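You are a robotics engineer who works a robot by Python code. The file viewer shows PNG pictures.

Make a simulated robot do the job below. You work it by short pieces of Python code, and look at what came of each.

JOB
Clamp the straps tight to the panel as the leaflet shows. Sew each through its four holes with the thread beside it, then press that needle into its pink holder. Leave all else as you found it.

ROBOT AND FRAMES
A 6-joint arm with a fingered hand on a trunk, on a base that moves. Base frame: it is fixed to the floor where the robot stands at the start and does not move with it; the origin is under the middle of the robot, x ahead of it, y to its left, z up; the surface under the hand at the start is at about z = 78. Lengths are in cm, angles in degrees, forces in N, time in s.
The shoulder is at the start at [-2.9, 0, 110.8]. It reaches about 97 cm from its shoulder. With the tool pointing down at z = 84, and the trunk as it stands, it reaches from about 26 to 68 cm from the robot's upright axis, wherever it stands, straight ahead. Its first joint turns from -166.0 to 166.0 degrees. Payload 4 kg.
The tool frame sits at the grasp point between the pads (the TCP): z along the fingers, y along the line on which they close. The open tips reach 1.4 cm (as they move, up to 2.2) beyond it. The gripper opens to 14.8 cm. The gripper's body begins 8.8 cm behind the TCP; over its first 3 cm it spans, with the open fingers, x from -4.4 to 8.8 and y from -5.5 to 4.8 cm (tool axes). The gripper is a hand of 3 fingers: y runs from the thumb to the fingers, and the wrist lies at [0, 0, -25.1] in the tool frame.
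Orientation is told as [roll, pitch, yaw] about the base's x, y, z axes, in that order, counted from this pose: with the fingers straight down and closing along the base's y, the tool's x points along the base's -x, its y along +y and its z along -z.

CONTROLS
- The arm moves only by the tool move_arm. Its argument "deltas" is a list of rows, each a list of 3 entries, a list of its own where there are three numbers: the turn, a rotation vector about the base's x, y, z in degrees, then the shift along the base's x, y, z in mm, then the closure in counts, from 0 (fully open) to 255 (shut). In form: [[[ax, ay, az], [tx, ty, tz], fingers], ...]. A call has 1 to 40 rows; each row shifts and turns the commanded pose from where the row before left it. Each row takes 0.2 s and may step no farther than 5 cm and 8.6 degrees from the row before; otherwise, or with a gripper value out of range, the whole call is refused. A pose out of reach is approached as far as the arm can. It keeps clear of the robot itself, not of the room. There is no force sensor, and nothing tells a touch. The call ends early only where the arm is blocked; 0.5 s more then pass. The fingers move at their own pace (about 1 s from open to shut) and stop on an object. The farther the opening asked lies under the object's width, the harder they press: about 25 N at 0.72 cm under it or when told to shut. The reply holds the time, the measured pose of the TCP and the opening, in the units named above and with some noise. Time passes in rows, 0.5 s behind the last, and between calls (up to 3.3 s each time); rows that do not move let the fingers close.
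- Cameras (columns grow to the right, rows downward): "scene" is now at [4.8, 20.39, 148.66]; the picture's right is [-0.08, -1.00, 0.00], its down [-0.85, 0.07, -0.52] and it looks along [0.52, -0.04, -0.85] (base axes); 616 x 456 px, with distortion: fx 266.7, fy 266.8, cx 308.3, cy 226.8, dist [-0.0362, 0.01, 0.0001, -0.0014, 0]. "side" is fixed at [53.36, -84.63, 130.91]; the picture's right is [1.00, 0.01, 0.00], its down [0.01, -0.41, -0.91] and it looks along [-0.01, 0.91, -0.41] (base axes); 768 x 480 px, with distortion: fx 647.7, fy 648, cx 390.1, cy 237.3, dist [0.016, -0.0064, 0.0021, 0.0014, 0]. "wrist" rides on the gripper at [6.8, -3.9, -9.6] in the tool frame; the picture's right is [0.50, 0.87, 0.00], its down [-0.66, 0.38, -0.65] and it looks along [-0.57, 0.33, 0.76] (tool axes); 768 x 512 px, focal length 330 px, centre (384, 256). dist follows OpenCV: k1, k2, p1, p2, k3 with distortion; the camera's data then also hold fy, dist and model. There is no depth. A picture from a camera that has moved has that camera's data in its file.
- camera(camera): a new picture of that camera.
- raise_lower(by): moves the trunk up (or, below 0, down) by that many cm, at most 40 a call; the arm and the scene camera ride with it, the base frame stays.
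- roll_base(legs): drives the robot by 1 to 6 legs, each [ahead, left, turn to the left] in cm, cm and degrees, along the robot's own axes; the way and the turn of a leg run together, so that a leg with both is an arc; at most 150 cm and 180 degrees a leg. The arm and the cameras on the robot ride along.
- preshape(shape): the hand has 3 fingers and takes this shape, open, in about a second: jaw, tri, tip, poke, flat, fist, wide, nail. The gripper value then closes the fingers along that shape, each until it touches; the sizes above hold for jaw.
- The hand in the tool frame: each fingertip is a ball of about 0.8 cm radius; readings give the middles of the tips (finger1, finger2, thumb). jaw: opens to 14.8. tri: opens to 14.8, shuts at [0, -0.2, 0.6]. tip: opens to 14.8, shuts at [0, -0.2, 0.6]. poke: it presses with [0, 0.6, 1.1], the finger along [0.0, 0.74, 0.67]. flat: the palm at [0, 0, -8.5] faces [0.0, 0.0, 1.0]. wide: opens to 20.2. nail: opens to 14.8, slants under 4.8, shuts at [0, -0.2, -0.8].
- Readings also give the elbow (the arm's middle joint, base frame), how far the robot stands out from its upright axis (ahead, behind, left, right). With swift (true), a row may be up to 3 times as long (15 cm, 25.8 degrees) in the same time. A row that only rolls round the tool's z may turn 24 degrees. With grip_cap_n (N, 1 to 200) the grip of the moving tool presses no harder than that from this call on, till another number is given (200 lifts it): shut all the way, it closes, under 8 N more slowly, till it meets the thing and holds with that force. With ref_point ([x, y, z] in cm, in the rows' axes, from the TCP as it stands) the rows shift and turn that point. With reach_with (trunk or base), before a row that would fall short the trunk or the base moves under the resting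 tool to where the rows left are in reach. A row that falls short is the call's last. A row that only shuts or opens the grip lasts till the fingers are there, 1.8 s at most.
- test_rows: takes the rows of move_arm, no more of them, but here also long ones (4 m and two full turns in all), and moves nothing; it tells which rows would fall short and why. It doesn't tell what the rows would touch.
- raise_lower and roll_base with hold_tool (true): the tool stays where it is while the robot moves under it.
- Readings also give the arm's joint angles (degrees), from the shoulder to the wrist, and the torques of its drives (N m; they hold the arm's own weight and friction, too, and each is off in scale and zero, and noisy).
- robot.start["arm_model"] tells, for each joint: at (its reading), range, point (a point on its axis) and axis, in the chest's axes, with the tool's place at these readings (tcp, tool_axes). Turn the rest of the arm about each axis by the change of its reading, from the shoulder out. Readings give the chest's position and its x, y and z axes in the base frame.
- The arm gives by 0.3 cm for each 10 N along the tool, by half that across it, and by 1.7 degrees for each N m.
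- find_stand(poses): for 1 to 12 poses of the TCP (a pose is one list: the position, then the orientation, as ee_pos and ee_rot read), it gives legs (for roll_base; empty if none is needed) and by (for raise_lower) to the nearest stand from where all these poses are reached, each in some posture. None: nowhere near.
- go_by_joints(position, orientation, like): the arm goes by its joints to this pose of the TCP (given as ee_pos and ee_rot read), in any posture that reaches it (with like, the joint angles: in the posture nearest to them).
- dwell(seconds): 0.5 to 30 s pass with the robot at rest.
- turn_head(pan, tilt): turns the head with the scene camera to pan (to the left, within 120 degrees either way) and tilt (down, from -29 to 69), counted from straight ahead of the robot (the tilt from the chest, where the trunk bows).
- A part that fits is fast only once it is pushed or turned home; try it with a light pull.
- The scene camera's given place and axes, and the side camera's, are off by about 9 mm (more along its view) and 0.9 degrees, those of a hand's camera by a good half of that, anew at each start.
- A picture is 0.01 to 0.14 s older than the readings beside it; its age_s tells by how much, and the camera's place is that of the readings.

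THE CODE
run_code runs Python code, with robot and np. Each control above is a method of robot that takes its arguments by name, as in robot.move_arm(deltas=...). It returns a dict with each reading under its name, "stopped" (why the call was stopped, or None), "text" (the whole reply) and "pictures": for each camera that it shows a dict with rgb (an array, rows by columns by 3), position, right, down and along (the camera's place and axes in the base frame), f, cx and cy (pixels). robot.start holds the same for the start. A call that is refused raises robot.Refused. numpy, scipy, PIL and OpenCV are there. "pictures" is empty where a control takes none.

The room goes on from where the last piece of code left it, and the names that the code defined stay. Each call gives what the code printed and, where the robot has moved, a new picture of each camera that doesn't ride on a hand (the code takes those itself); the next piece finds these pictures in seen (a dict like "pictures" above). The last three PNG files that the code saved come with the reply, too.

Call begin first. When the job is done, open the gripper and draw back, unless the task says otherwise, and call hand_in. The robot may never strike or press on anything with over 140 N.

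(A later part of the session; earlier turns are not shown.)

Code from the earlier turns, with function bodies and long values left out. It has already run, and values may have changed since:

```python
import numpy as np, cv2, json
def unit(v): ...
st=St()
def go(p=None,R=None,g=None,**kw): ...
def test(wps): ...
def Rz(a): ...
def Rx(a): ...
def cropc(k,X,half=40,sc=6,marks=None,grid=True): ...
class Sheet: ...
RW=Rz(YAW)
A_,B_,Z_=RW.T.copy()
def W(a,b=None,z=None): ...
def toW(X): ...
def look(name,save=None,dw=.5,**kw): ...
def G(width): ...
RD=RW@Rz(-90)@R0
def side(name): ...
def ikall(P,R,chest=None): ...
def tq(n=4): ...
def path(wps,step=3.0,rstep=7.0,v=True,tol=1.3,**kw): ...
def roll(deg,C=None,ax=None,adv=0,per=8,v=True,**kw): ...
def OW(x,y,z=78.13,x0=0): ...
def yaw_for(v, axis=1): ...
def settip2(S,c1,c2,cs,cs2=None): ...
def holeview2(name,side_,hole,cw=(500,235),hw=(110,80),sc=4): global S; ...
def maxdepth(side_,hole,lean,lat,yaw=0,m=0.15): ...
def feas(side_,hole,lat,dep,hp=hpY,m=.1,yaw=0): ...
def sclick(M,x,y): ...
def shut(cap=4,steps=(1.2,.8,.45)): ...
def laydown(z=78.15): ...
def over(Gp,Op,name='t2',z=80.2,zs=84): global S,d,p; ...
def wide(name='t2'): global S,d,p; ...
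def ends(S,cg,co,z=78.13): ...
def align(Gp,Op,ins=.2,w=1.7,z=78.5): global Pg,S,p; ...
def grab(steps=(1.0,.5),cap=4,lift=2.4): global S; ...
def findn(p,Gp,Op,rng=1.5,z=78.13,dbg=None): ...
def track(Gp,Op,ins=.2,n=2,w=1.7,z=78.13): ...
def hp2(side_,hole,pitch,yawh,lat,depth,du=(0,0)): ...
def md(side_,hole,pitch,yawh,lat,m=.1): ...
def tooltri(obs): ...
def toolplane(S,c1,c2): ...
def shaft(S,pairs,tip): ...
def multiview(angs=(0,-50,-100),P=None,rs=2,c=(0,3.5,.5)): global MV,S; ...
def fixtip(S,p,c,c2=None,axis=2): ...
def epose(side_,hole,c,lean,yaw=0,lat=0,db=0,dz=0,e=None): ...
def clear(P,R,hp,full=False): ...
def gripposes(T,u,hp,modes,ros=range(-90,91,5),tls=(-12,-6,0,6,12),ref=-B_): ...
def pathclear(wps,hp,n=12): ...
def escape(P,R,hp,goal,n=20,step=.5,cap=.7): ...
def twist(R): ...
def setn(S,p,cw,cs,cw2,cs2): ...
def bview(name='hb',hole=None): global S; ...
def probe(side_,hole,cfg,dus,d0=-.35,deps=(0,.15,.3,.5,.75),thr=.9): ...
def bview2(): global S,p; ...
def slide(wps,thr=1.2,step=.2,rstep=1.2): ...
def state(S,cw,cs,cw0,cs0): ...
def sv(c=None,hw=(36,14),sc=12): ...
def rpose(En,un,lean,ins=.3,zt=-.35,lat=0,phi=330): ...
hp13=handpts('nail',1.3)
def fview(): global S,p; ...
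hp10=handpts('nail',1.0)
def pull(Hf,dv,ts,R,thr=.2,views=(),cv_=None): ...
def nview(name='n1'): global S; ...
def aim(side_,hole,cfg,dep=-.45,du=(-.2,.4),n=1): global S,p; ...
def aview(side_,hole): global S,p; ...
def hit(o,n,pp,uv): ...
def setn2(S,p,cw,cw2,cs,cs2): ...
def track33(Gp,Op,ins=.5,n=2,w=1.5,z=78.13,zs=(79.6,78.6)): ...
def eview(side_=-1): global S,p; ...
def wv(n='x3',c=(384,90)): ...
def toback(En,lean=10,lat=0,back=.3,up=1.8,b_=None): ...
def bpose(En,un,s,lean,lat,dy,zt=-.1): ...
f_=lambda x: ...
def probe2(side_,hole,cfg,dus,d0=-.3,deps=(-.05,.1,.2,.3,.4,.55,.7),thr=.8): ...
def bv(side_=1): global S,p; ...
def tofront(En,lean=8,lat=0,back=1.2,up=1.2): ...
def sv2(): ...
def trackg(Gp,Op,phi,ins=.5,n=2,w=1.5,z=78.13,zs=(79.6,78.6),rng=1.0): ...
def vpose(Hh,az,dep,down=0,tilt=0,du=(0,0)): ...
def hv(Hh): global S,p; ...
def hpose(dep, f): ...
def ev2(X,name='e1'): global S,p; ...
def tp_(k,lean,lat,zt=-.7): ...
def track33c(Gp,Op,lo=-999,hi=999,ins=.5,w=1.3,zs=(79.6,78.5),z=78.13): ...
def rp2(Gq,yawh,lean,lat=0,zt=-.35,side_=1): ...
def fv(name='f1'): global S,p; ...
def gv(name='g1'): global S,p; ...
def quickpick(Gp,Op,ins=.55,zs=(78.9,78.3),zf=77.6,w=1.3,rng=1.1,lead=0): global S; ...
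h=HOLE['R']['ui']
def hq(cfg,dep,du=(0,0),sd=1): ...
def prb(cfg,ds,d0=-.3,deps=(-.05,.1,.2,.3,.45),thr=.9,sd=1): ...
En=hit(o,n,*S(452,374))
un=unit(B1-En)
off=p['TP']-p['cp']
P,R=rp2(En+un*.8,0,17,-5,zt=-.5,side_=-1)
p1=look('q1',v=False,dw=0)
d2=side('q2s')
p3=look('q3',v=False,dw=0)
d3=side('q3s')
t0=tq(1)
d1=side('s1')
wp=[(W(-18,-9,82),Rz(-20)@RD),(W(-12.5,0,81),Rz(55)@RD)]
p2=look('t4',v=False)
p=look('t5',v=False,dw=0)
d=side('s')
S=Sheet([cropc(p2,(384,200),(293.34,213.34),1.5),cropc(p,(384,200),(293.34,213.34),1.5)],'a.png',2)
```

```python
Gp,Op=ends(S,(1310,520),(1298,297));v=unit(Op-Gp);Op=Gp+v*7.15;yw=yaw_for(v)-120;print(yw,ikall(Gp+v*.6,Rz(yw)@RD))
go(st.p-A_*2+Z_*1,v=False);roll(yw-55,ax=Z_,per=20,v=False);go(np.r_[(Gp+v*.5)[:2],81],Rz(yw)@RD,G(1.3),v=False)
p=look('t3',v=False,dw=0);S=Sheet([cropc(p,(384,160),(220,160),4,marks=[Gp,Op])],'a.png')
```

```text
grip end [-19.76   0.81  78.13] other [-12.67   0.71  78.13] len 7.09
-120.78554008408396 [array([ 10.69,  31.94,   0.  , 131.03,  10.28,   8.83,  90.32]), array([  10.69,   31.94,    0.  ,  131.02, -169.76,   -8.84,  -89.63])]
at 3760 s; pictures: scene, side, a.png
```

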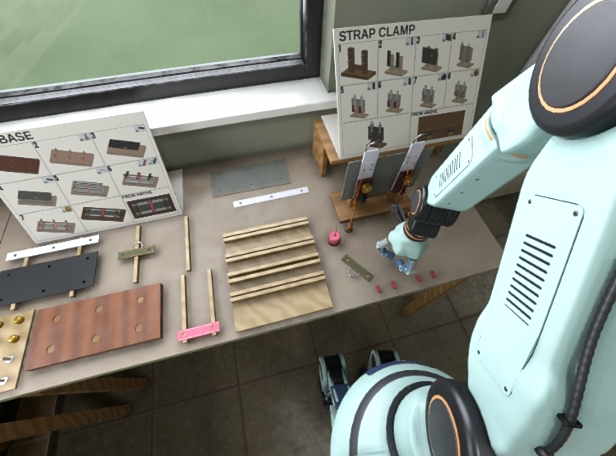

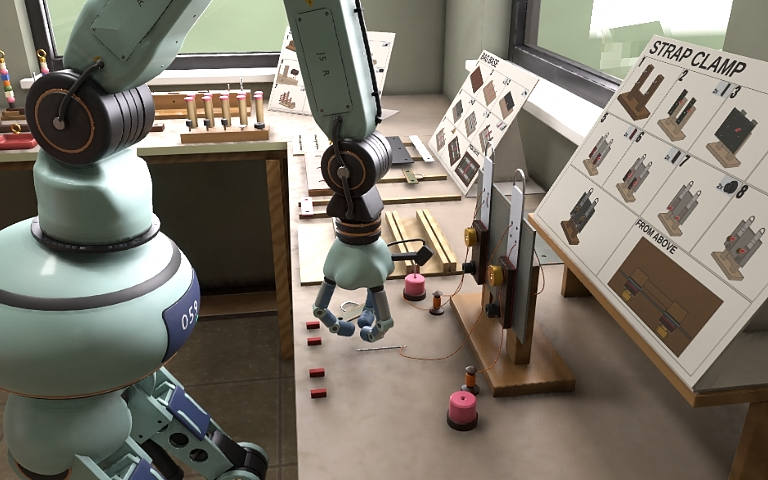

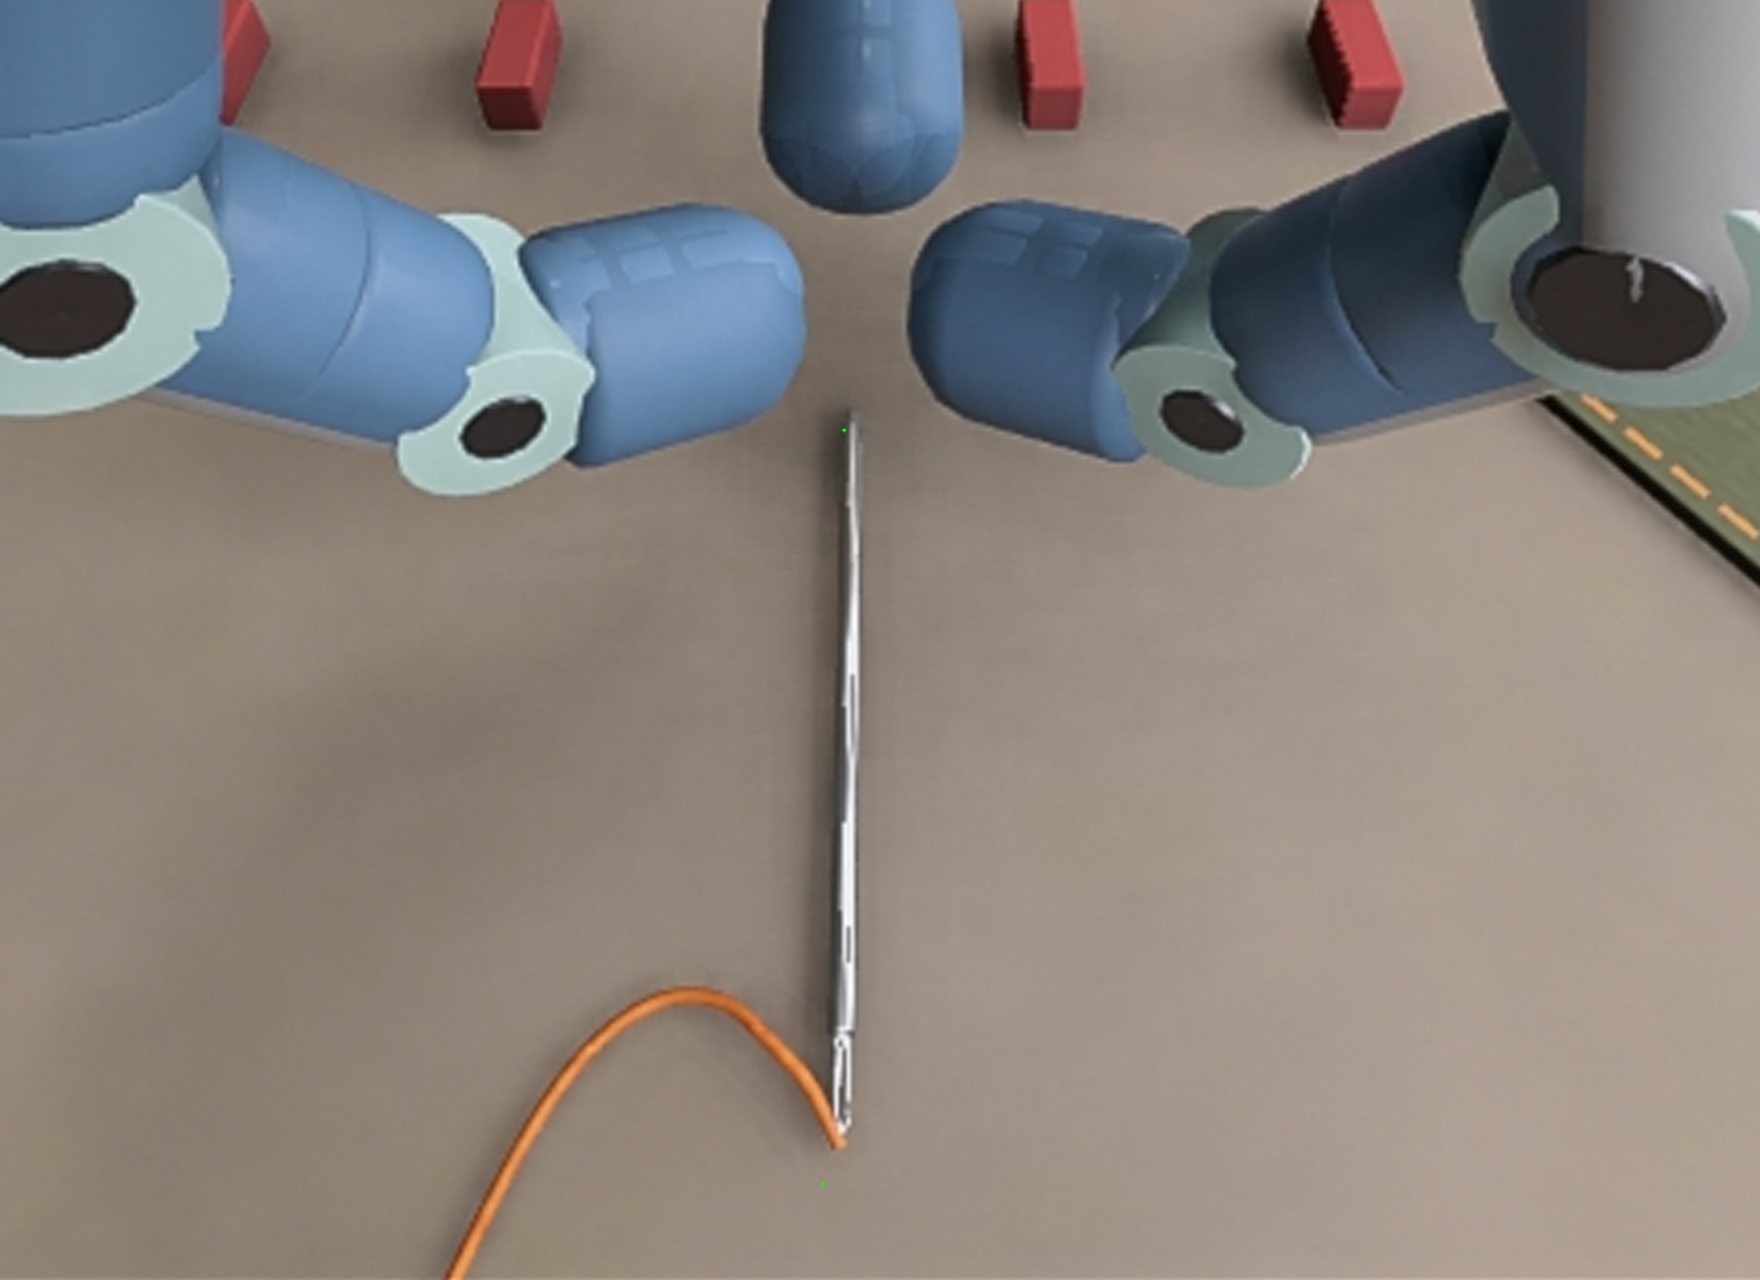

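```python
Gp,Op=ends(S,(853,410),(842,1135));v=unit(Op-Gp);Op=Gp+v*7.15
Gp,Op=quickpick(Gp,Op,ins=.68,zs=(78.9,78.3),zf=77.55)
```

```text
grip end [-20.03   0.91  78.13] other [-12.94   0.87  78.13] len 7.1
findn score 38 dt -0.13 -0.03
findn score 30 dt 0.23 -0.03
findn score 28 dt 0.03 -0.03
0.0 [[0.71, 0.45, -0.75], [-0.69, 0.34, -0.83], [0.04, -0.66, -0.82]]
[[0.71, 0.39, -0.71], [-0.67, 0.4, -0.71], [-0.02, -0.71, -0.71]] [-20.04   1.05  78.13] [-12.89   0.77  78.13]
at 3771 s; pictures: scene, side, a.png
```

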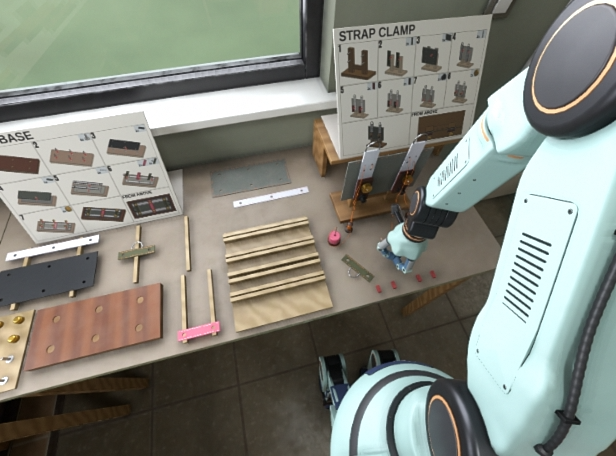

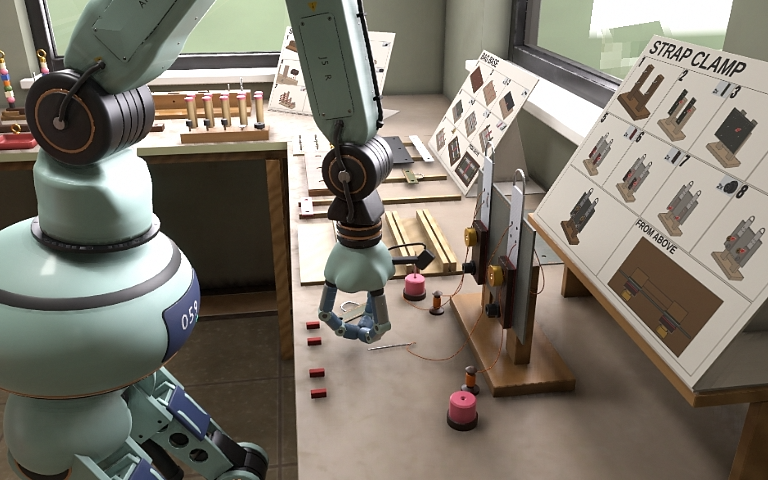

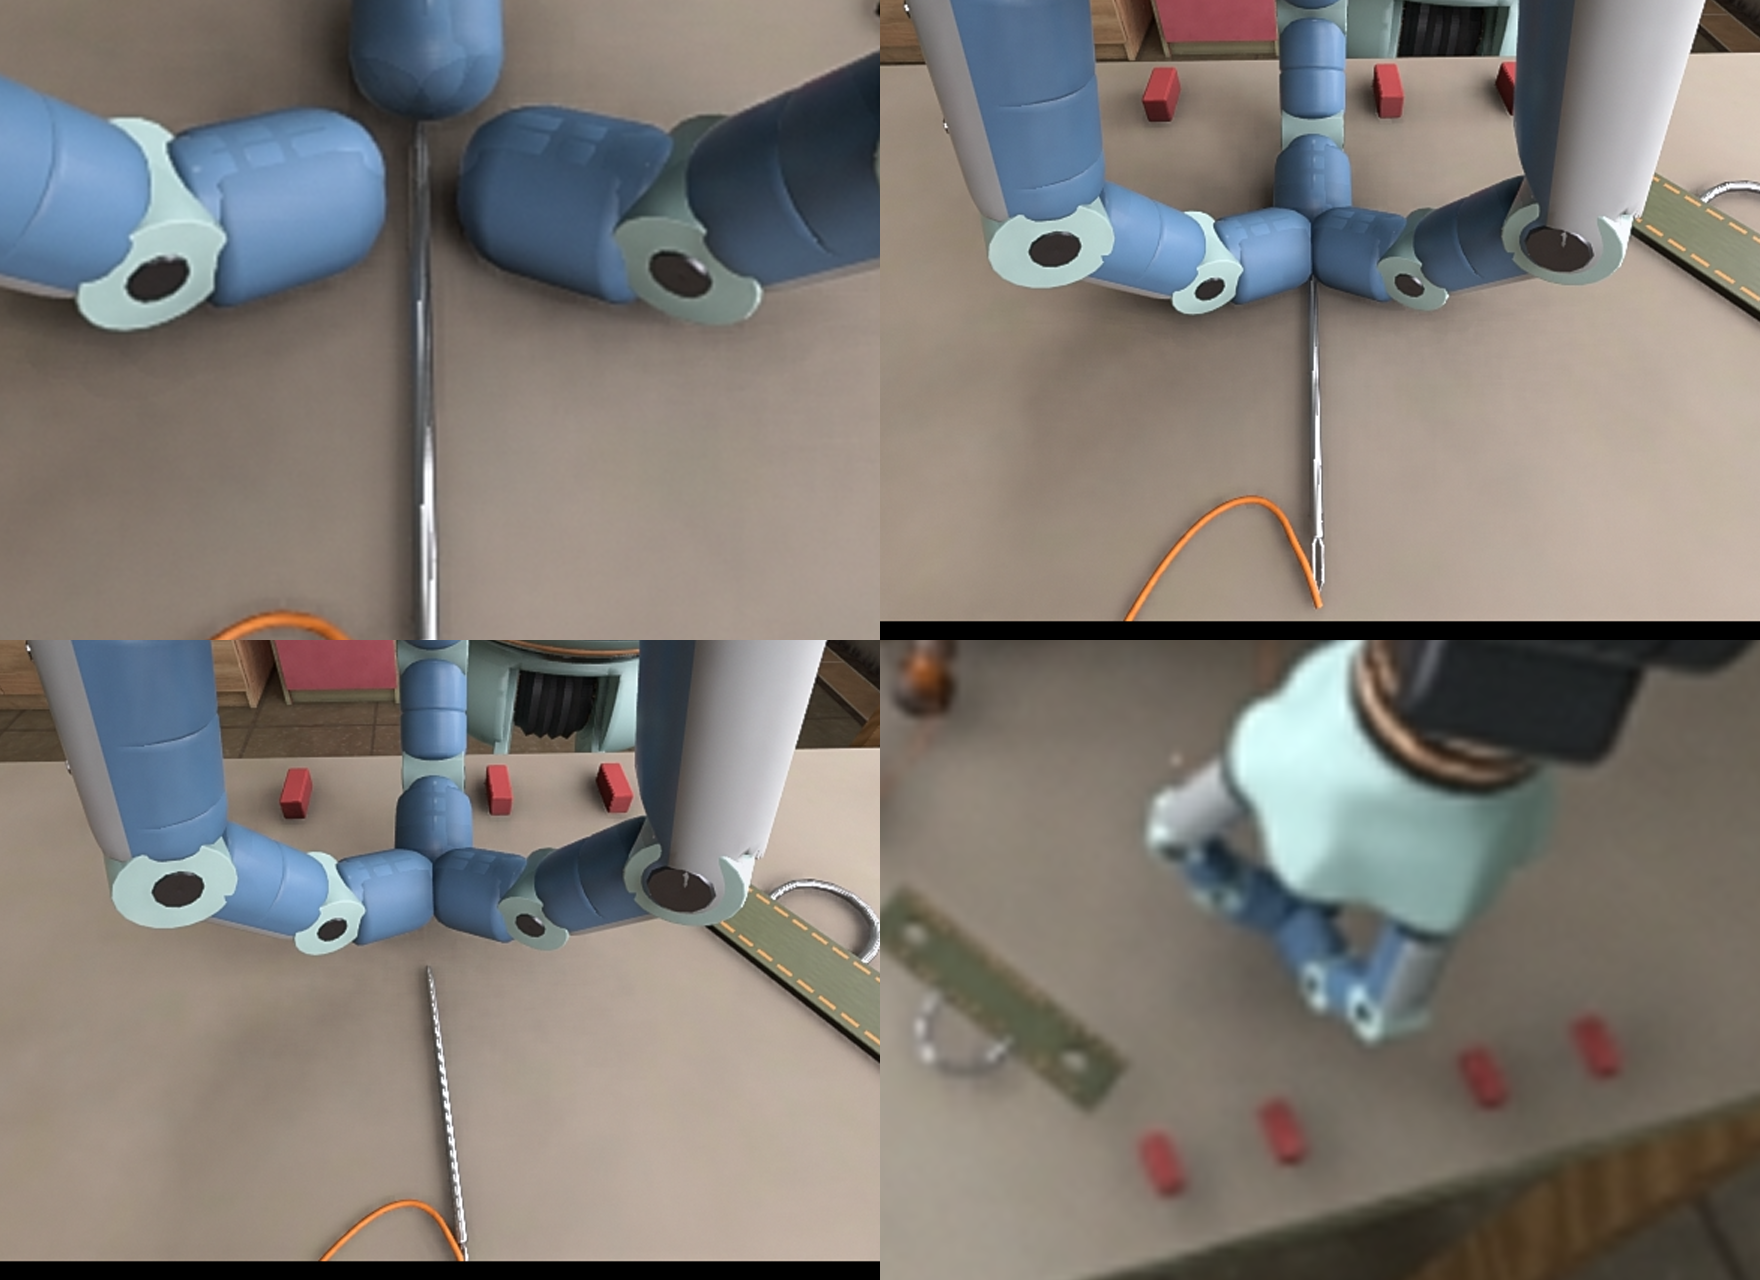

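```python
Gp,Op=ends(S,(428,965),(462,1245));v=unit(Op-Gp);Op=Gp+v*7.15
go(np.r_[(Gp+v*.5)[:2],80],Rz(yaw_for(v)-120)@RD,G(1.3),v=False)
p=look('t3',v=False,dw=0);S=Sheet([cropc(p,(384,160),(220,160),4,marks=[Gp,Op])],'a.png')
```

```text
grip end [-18.48   0.96  78.13] other [-12.05   1.52  78.13] len 6.45
at 3775 s; pictures: scene, side, a.png
```

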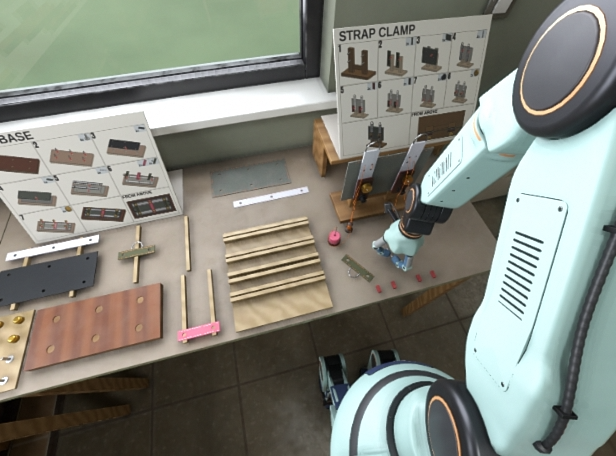

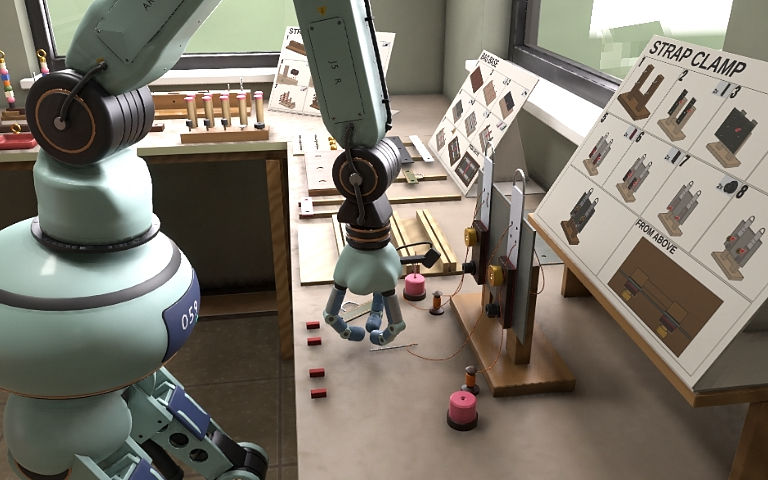

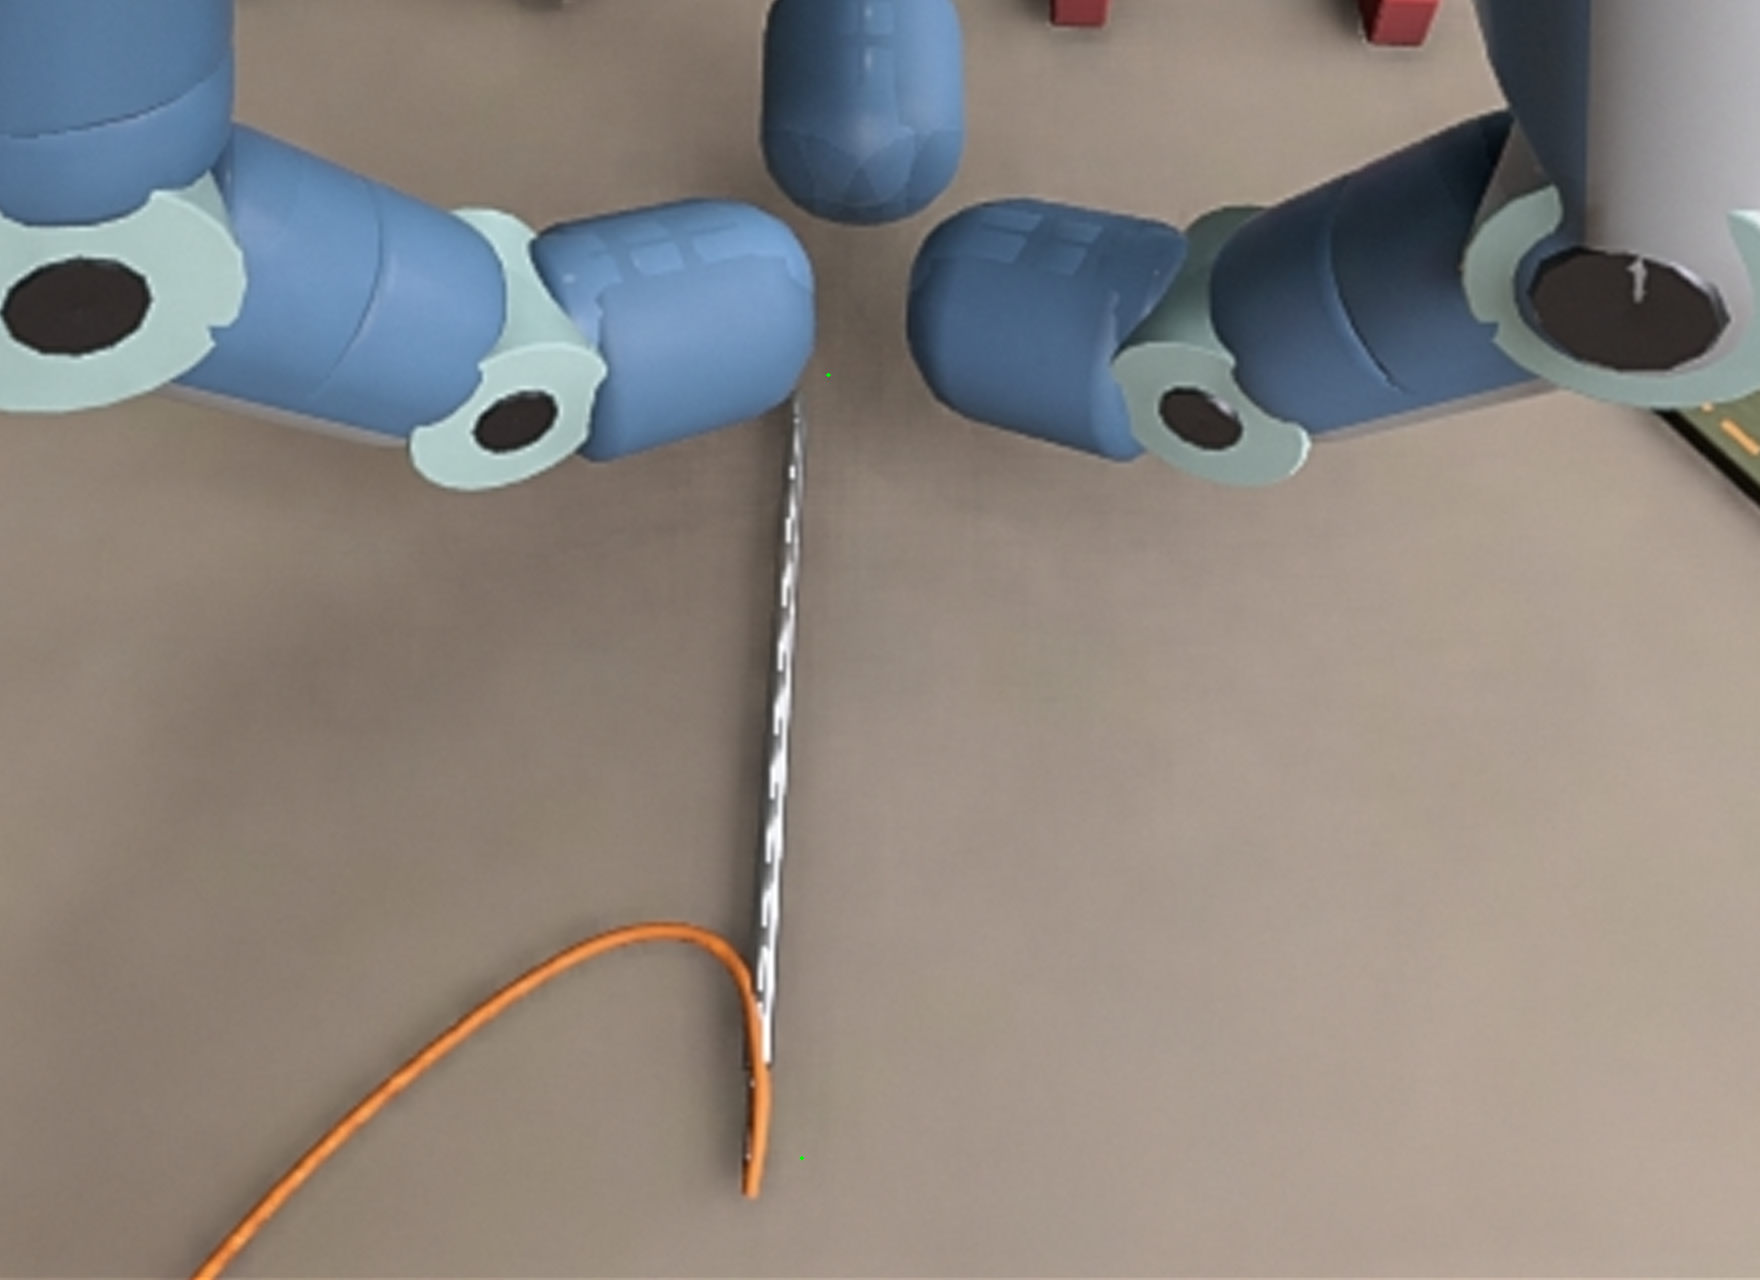

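```python
import inspect
Gp,Op=ends(S,(799,392),(751,1185));v=unit(Op-Gp);Op=Gp+v*7.15
Gp,Op=quickpick(Gp,Op,ins=.55,zs=(78.9,78.3),zf=77.55)
```

```text
grip end [-18.22   0.67  78.13] other [-11.16   1.24  78.13] len 7.08
findn score 32 dt -0.27 -0.37
findn score 32 dt 0.20 -0.03
findn score 26 dt -0.17 -0.03
0.05 [[0.72, 0.42, -0.73], [-0.65, 0.41, -0.76], [-0.01, -0.82, -0.78]]
[[0.69, 0.38, -0.69], [-0.68, 0.46, -0.75], [-0.05, -0.79, -0.6]] [-18.21   0.44  78.13] [-11.06   0.81  78.13]
at 3785 s; pictures: scene, side, a.png
```

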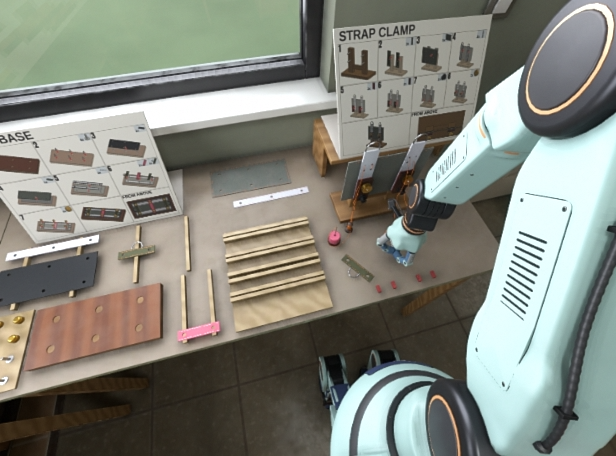

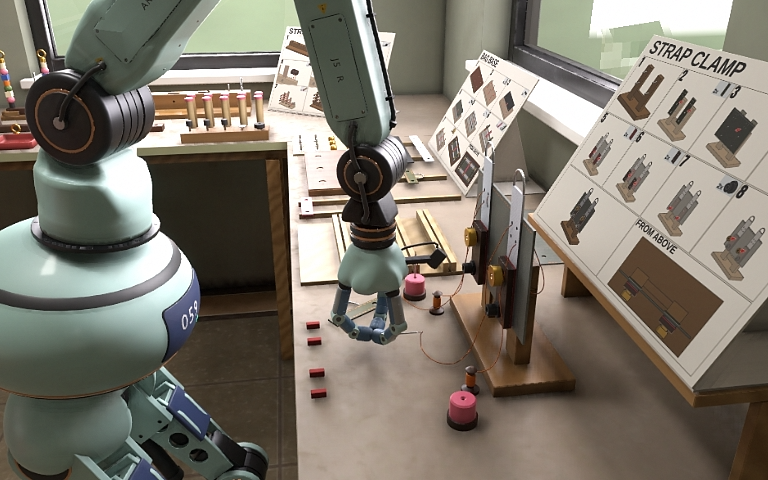

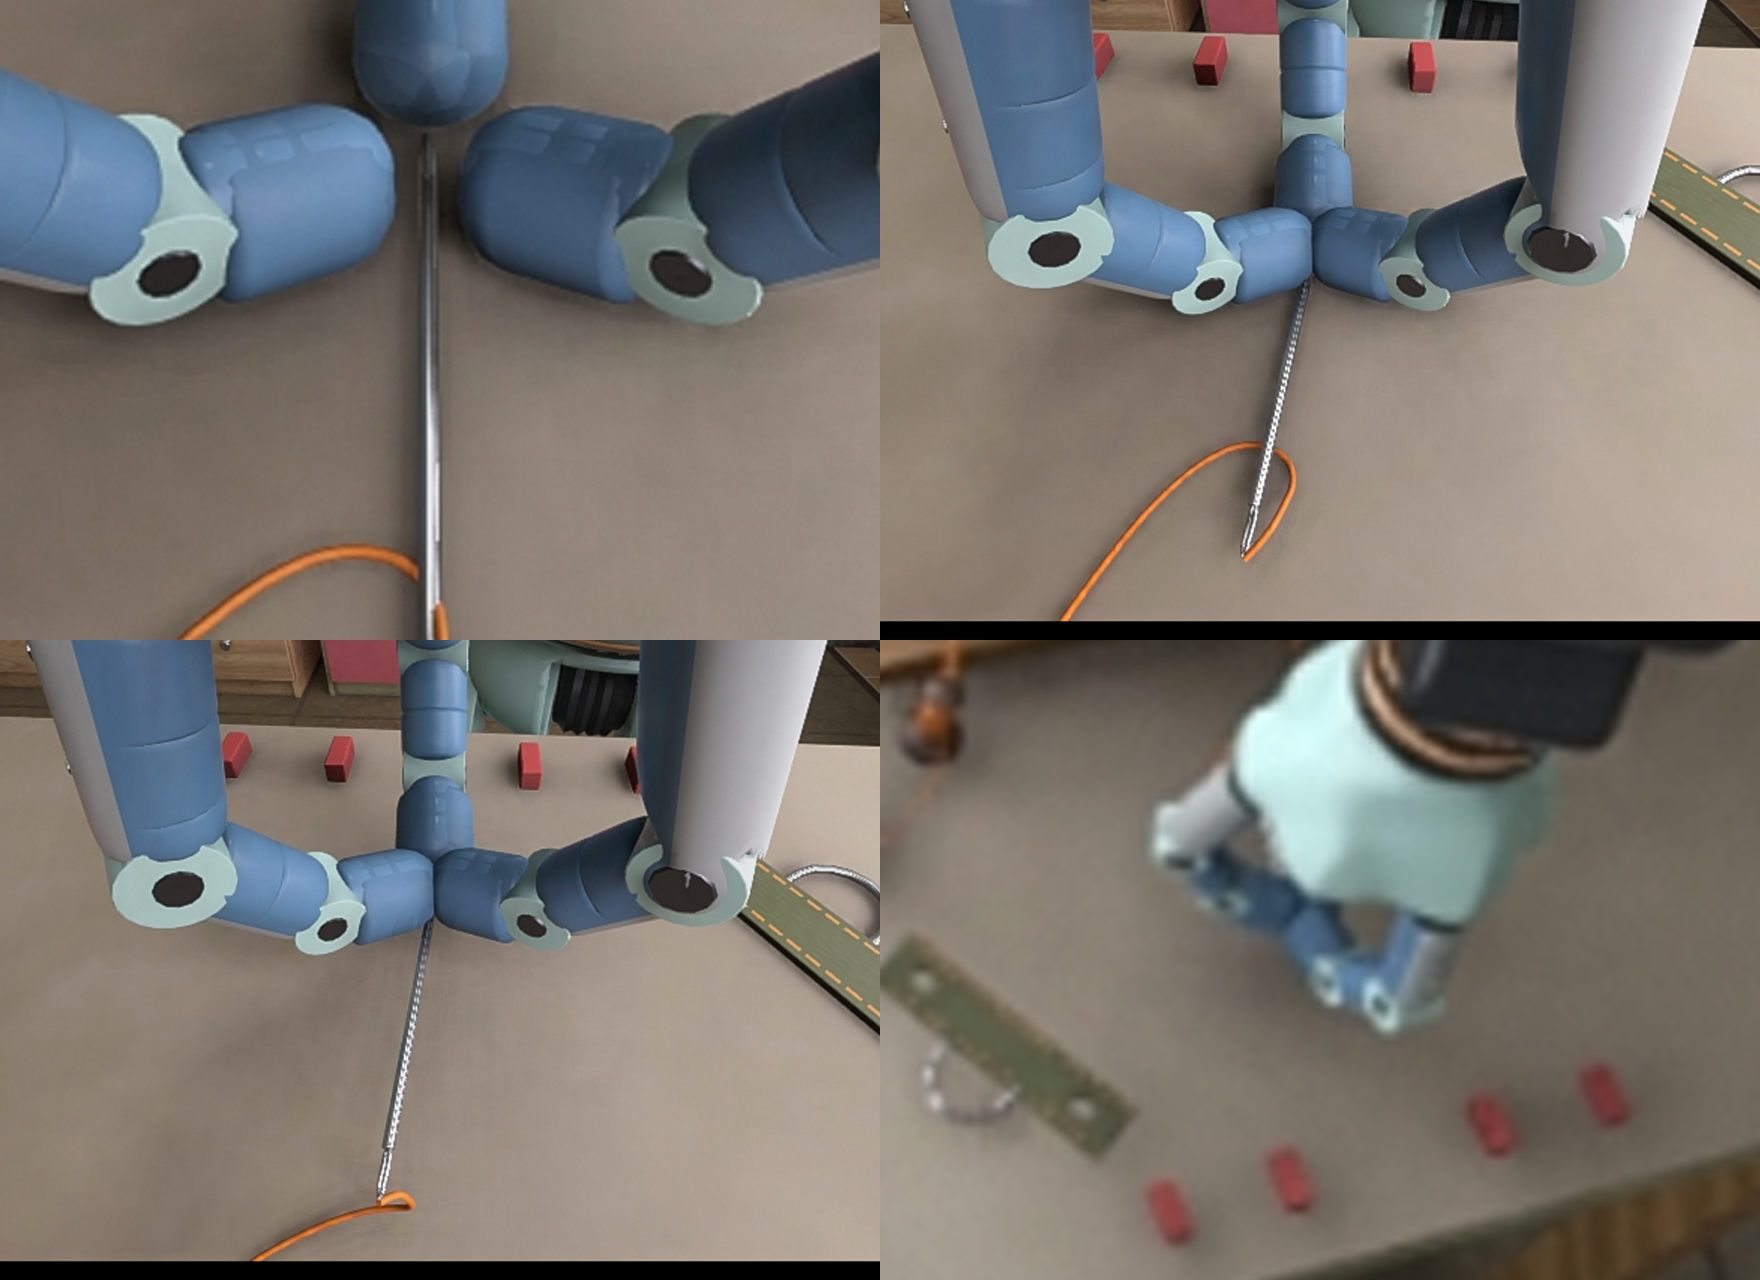

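```python
print(toW(st.p),st.last['joint angles'] if 'joint angles' in st.last else list(st.last.keys()))
Hf=W(-.82,*h);dv=RW@unit(np.array([-.55,-.05,.83]))
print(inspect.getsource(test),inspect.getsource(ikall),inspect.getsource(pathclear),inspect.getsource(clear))
print(toW(np.array(st.last['chest position'])) if 'chest position' in st.last else list(st.last.keys()))
print(np.round(RW.T@R,2))
```

```text
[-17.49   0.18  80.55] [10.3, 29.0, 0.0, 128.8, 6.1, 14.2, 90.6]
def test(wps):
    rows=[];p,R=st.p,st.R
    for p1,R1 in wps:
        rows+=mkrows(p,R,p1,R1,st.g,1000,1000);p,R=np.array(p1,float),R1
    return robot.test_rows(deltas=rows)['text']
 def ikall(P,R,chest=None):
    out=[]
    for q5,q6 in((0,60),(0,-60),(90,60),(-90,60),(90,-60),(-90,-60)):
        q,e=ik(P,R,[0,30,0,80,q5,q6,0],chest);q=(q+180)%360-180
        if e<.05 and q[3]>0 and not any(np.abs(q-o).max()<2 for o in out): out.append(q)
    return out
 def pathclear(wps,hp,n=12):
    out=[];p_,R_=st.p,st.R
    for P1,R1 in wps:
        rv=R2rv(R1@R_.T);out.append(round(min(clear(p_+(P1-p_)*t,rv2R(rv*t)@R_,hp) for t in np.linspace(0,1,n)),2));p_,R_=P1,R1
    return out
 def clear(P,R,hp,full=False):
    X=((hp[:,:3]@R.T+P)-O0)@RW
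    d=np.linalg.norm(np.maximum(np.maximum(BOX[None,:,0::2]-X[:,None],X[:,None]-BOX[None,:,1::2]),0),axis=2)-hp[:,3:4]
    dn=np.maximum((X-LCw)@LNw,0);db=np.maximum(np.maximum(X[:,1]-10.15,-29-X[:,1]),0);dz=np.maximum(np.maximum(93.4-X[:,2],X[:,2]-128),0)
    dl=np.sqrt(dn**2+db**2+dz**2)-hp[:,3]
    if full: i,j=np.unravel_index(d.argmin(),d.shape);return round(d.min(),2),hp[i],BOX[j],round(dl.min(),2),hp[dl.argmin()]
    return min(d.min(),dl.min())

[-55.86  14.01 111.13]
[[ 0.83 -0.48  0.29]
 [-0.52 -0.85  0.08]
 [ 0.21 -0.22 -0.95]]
at 3785 s; pictures: none, as the robot has not moved
```

```python
dv=RW@unit(np.array([-.75,-.65,.08]));Rp=Rz(yaw_for(-dv)-120)@RD;print(yaw_for(-dv)-120)
wp=[(W(-18,-2,90),st.R),(W(-20,-12,98),Rz(-100)@RD),(Hf+dv*30,Rp),(Hf+dv*56,Rp)]
print(test(wp));print(pathclear(wp,hp13))
path(wp[:3],step=1.5,rstep=5)
p=look('n1',v=False);d=side('n1s')
S=Sheet([cropc(p,(384,256),(352,256),1.25),cropc(d,W(-8,-12,95),(176,128),2.5)],'a.png')
```

```text
-79.08561677997488
every row is in reach
fingertips at the last pose, as now bent (base frame): [[32.6, -52.5, 104.5], [31.3, -53.0, 104.5], [31.6, -51.6, 104.5]]
[np.float64(2.61), np.float64(7.02), np.float64(9.59), np.float64(18.88)]
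t3791 pos [ 48.37 -32.46 101.58] rot [  -0.2    0.  -159.1] err [-0.22  0.29 -0.05] [0.19 0.07 0.44] w 0.0 q [44.7, 16.2, 0.0, 103.5, 7.3, 54.7, 20.2]
at 3791 s; pictures: scene, side, a.png
```

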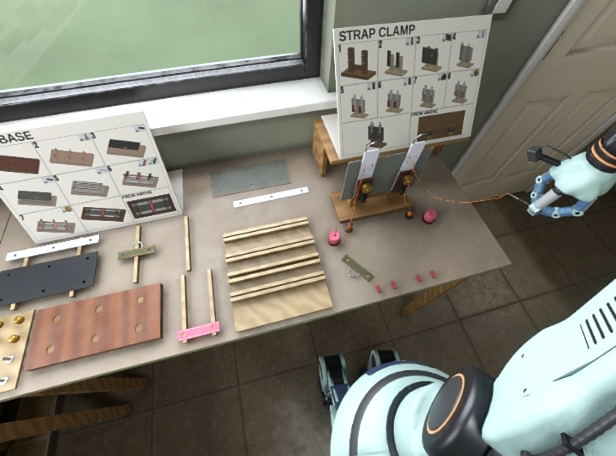

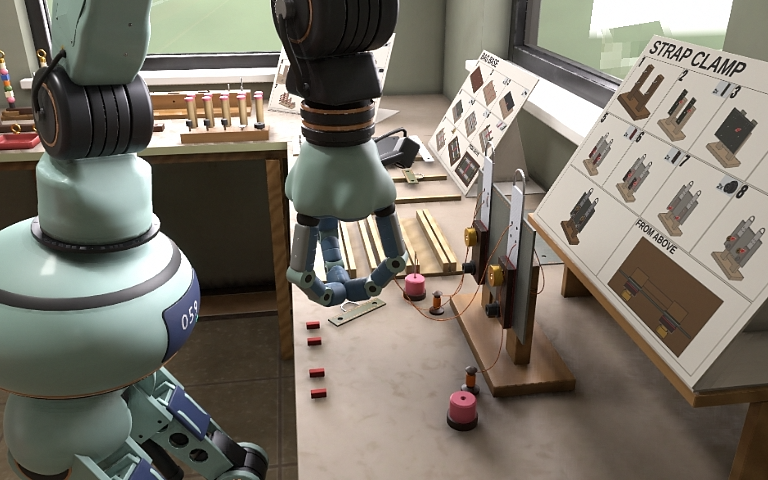

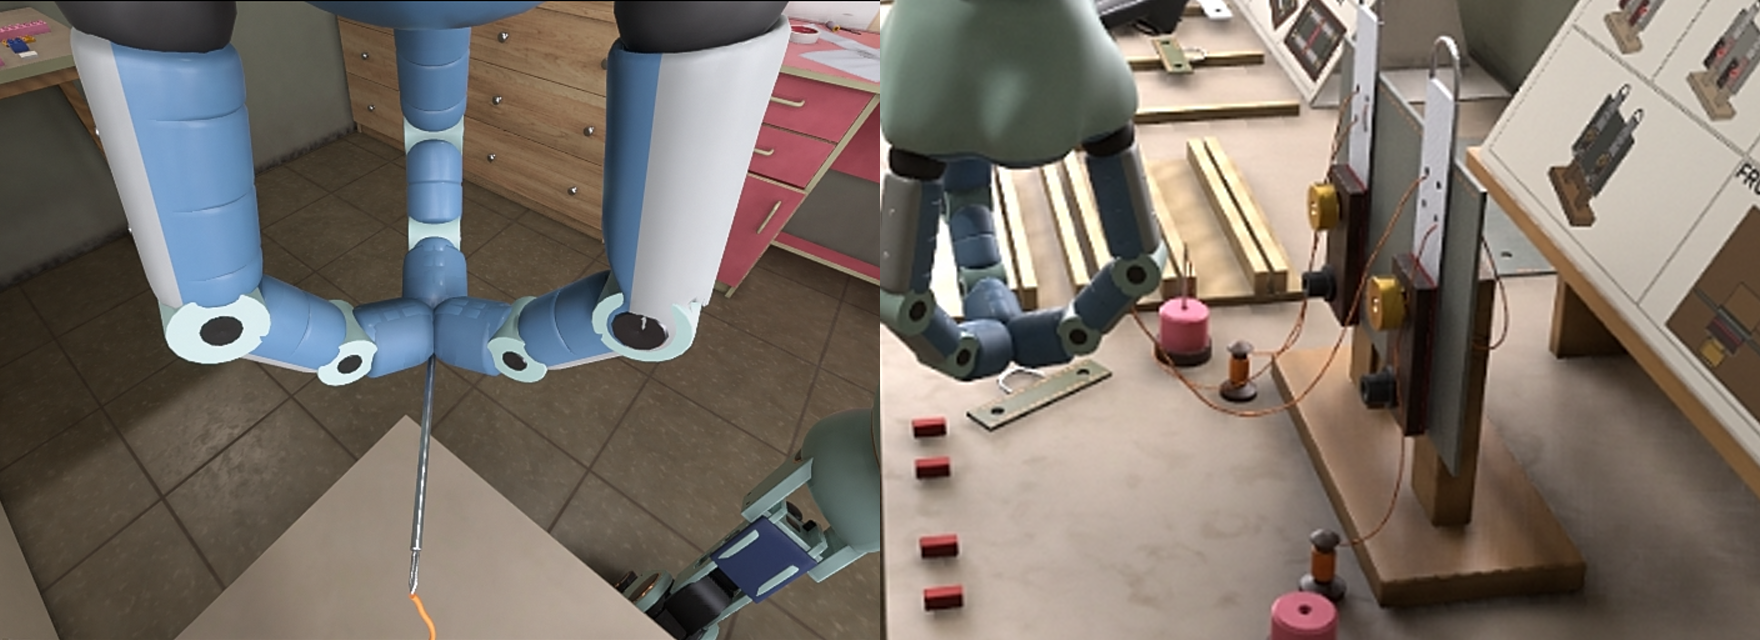

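```python
fr=pull(Hf,dv,[36,40,43,46,48,49.5,51],Rp,thr=.25,views=(40,46,49.5,51),cv_=W(0,-6,91))
S=Sheet(fr,'a.png',len(fr))
```

```text
36 [-0.07 -0.1 ] | 40 [-0.04  0.02] | 43 [-0.08 -0.06] | 46 [-0.04  0.06] | 48 [-0.08 -0.08] | 49.5 [-0.04  0.1 ] | 51 [-0.08 -0.  ] |
at 3803 s; pictures: scene, side, a.png
```

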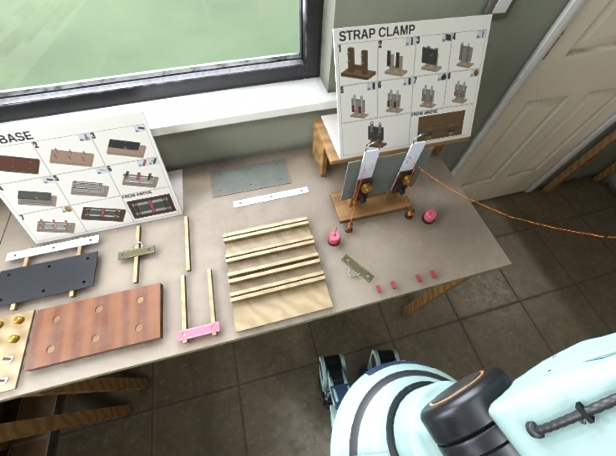

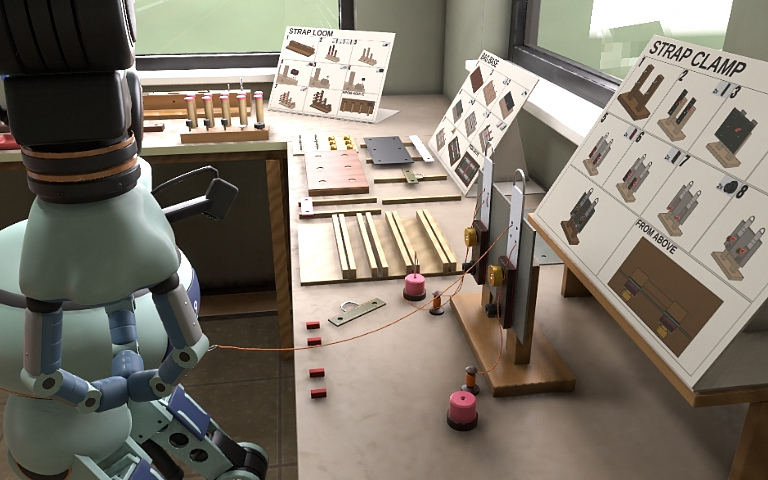

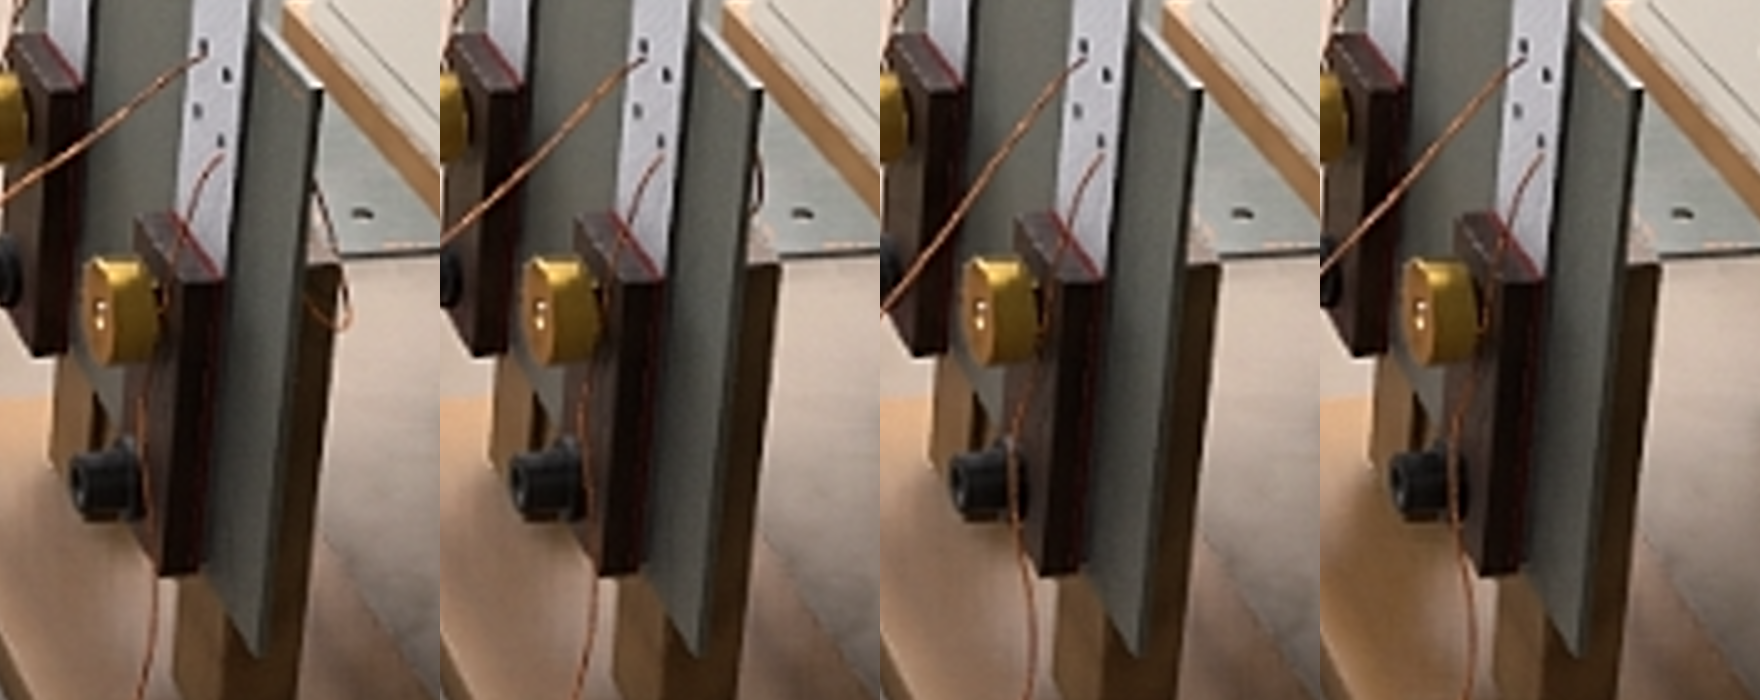

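```python
def pull2(Hf,dv,ts,R,thr=.2,cv_=None):
    fr=[];t0=tq(3)
    for t_ in ts:
        go(Hf+dv*t_,R,step=.5,v=False);dt=tq(2)-t0;print(t_,np.round(dt[3:6],2),end=' | ')
        fr.append(cropc(side('s'),cv_,(88,116),4))
        if np.hypot(dt[4],dt[5])>thr: print('STOP');break
    return fr
fr=pull2(Hf,dv,[52,52.7,53.4,54.1,54.8],Rp,thr=.22,cv_=W(-5,-8,92))
S=Sheet(fr[-2:] if len(fr)>1 else fr,'a.png',2)
```

```text
52 [ 0.01 -0.03  0.  ] | 52.7 [ 0.01 -0.03  0.01] | 53.4 [-0.1  -0.04 -0.04] | 54.1 [ 0.09 -0.06 -0.01] | 54.8 [ 0.06 -0.01 -0.04] |
at 3814 s; pictures: scene, side, a.png
```

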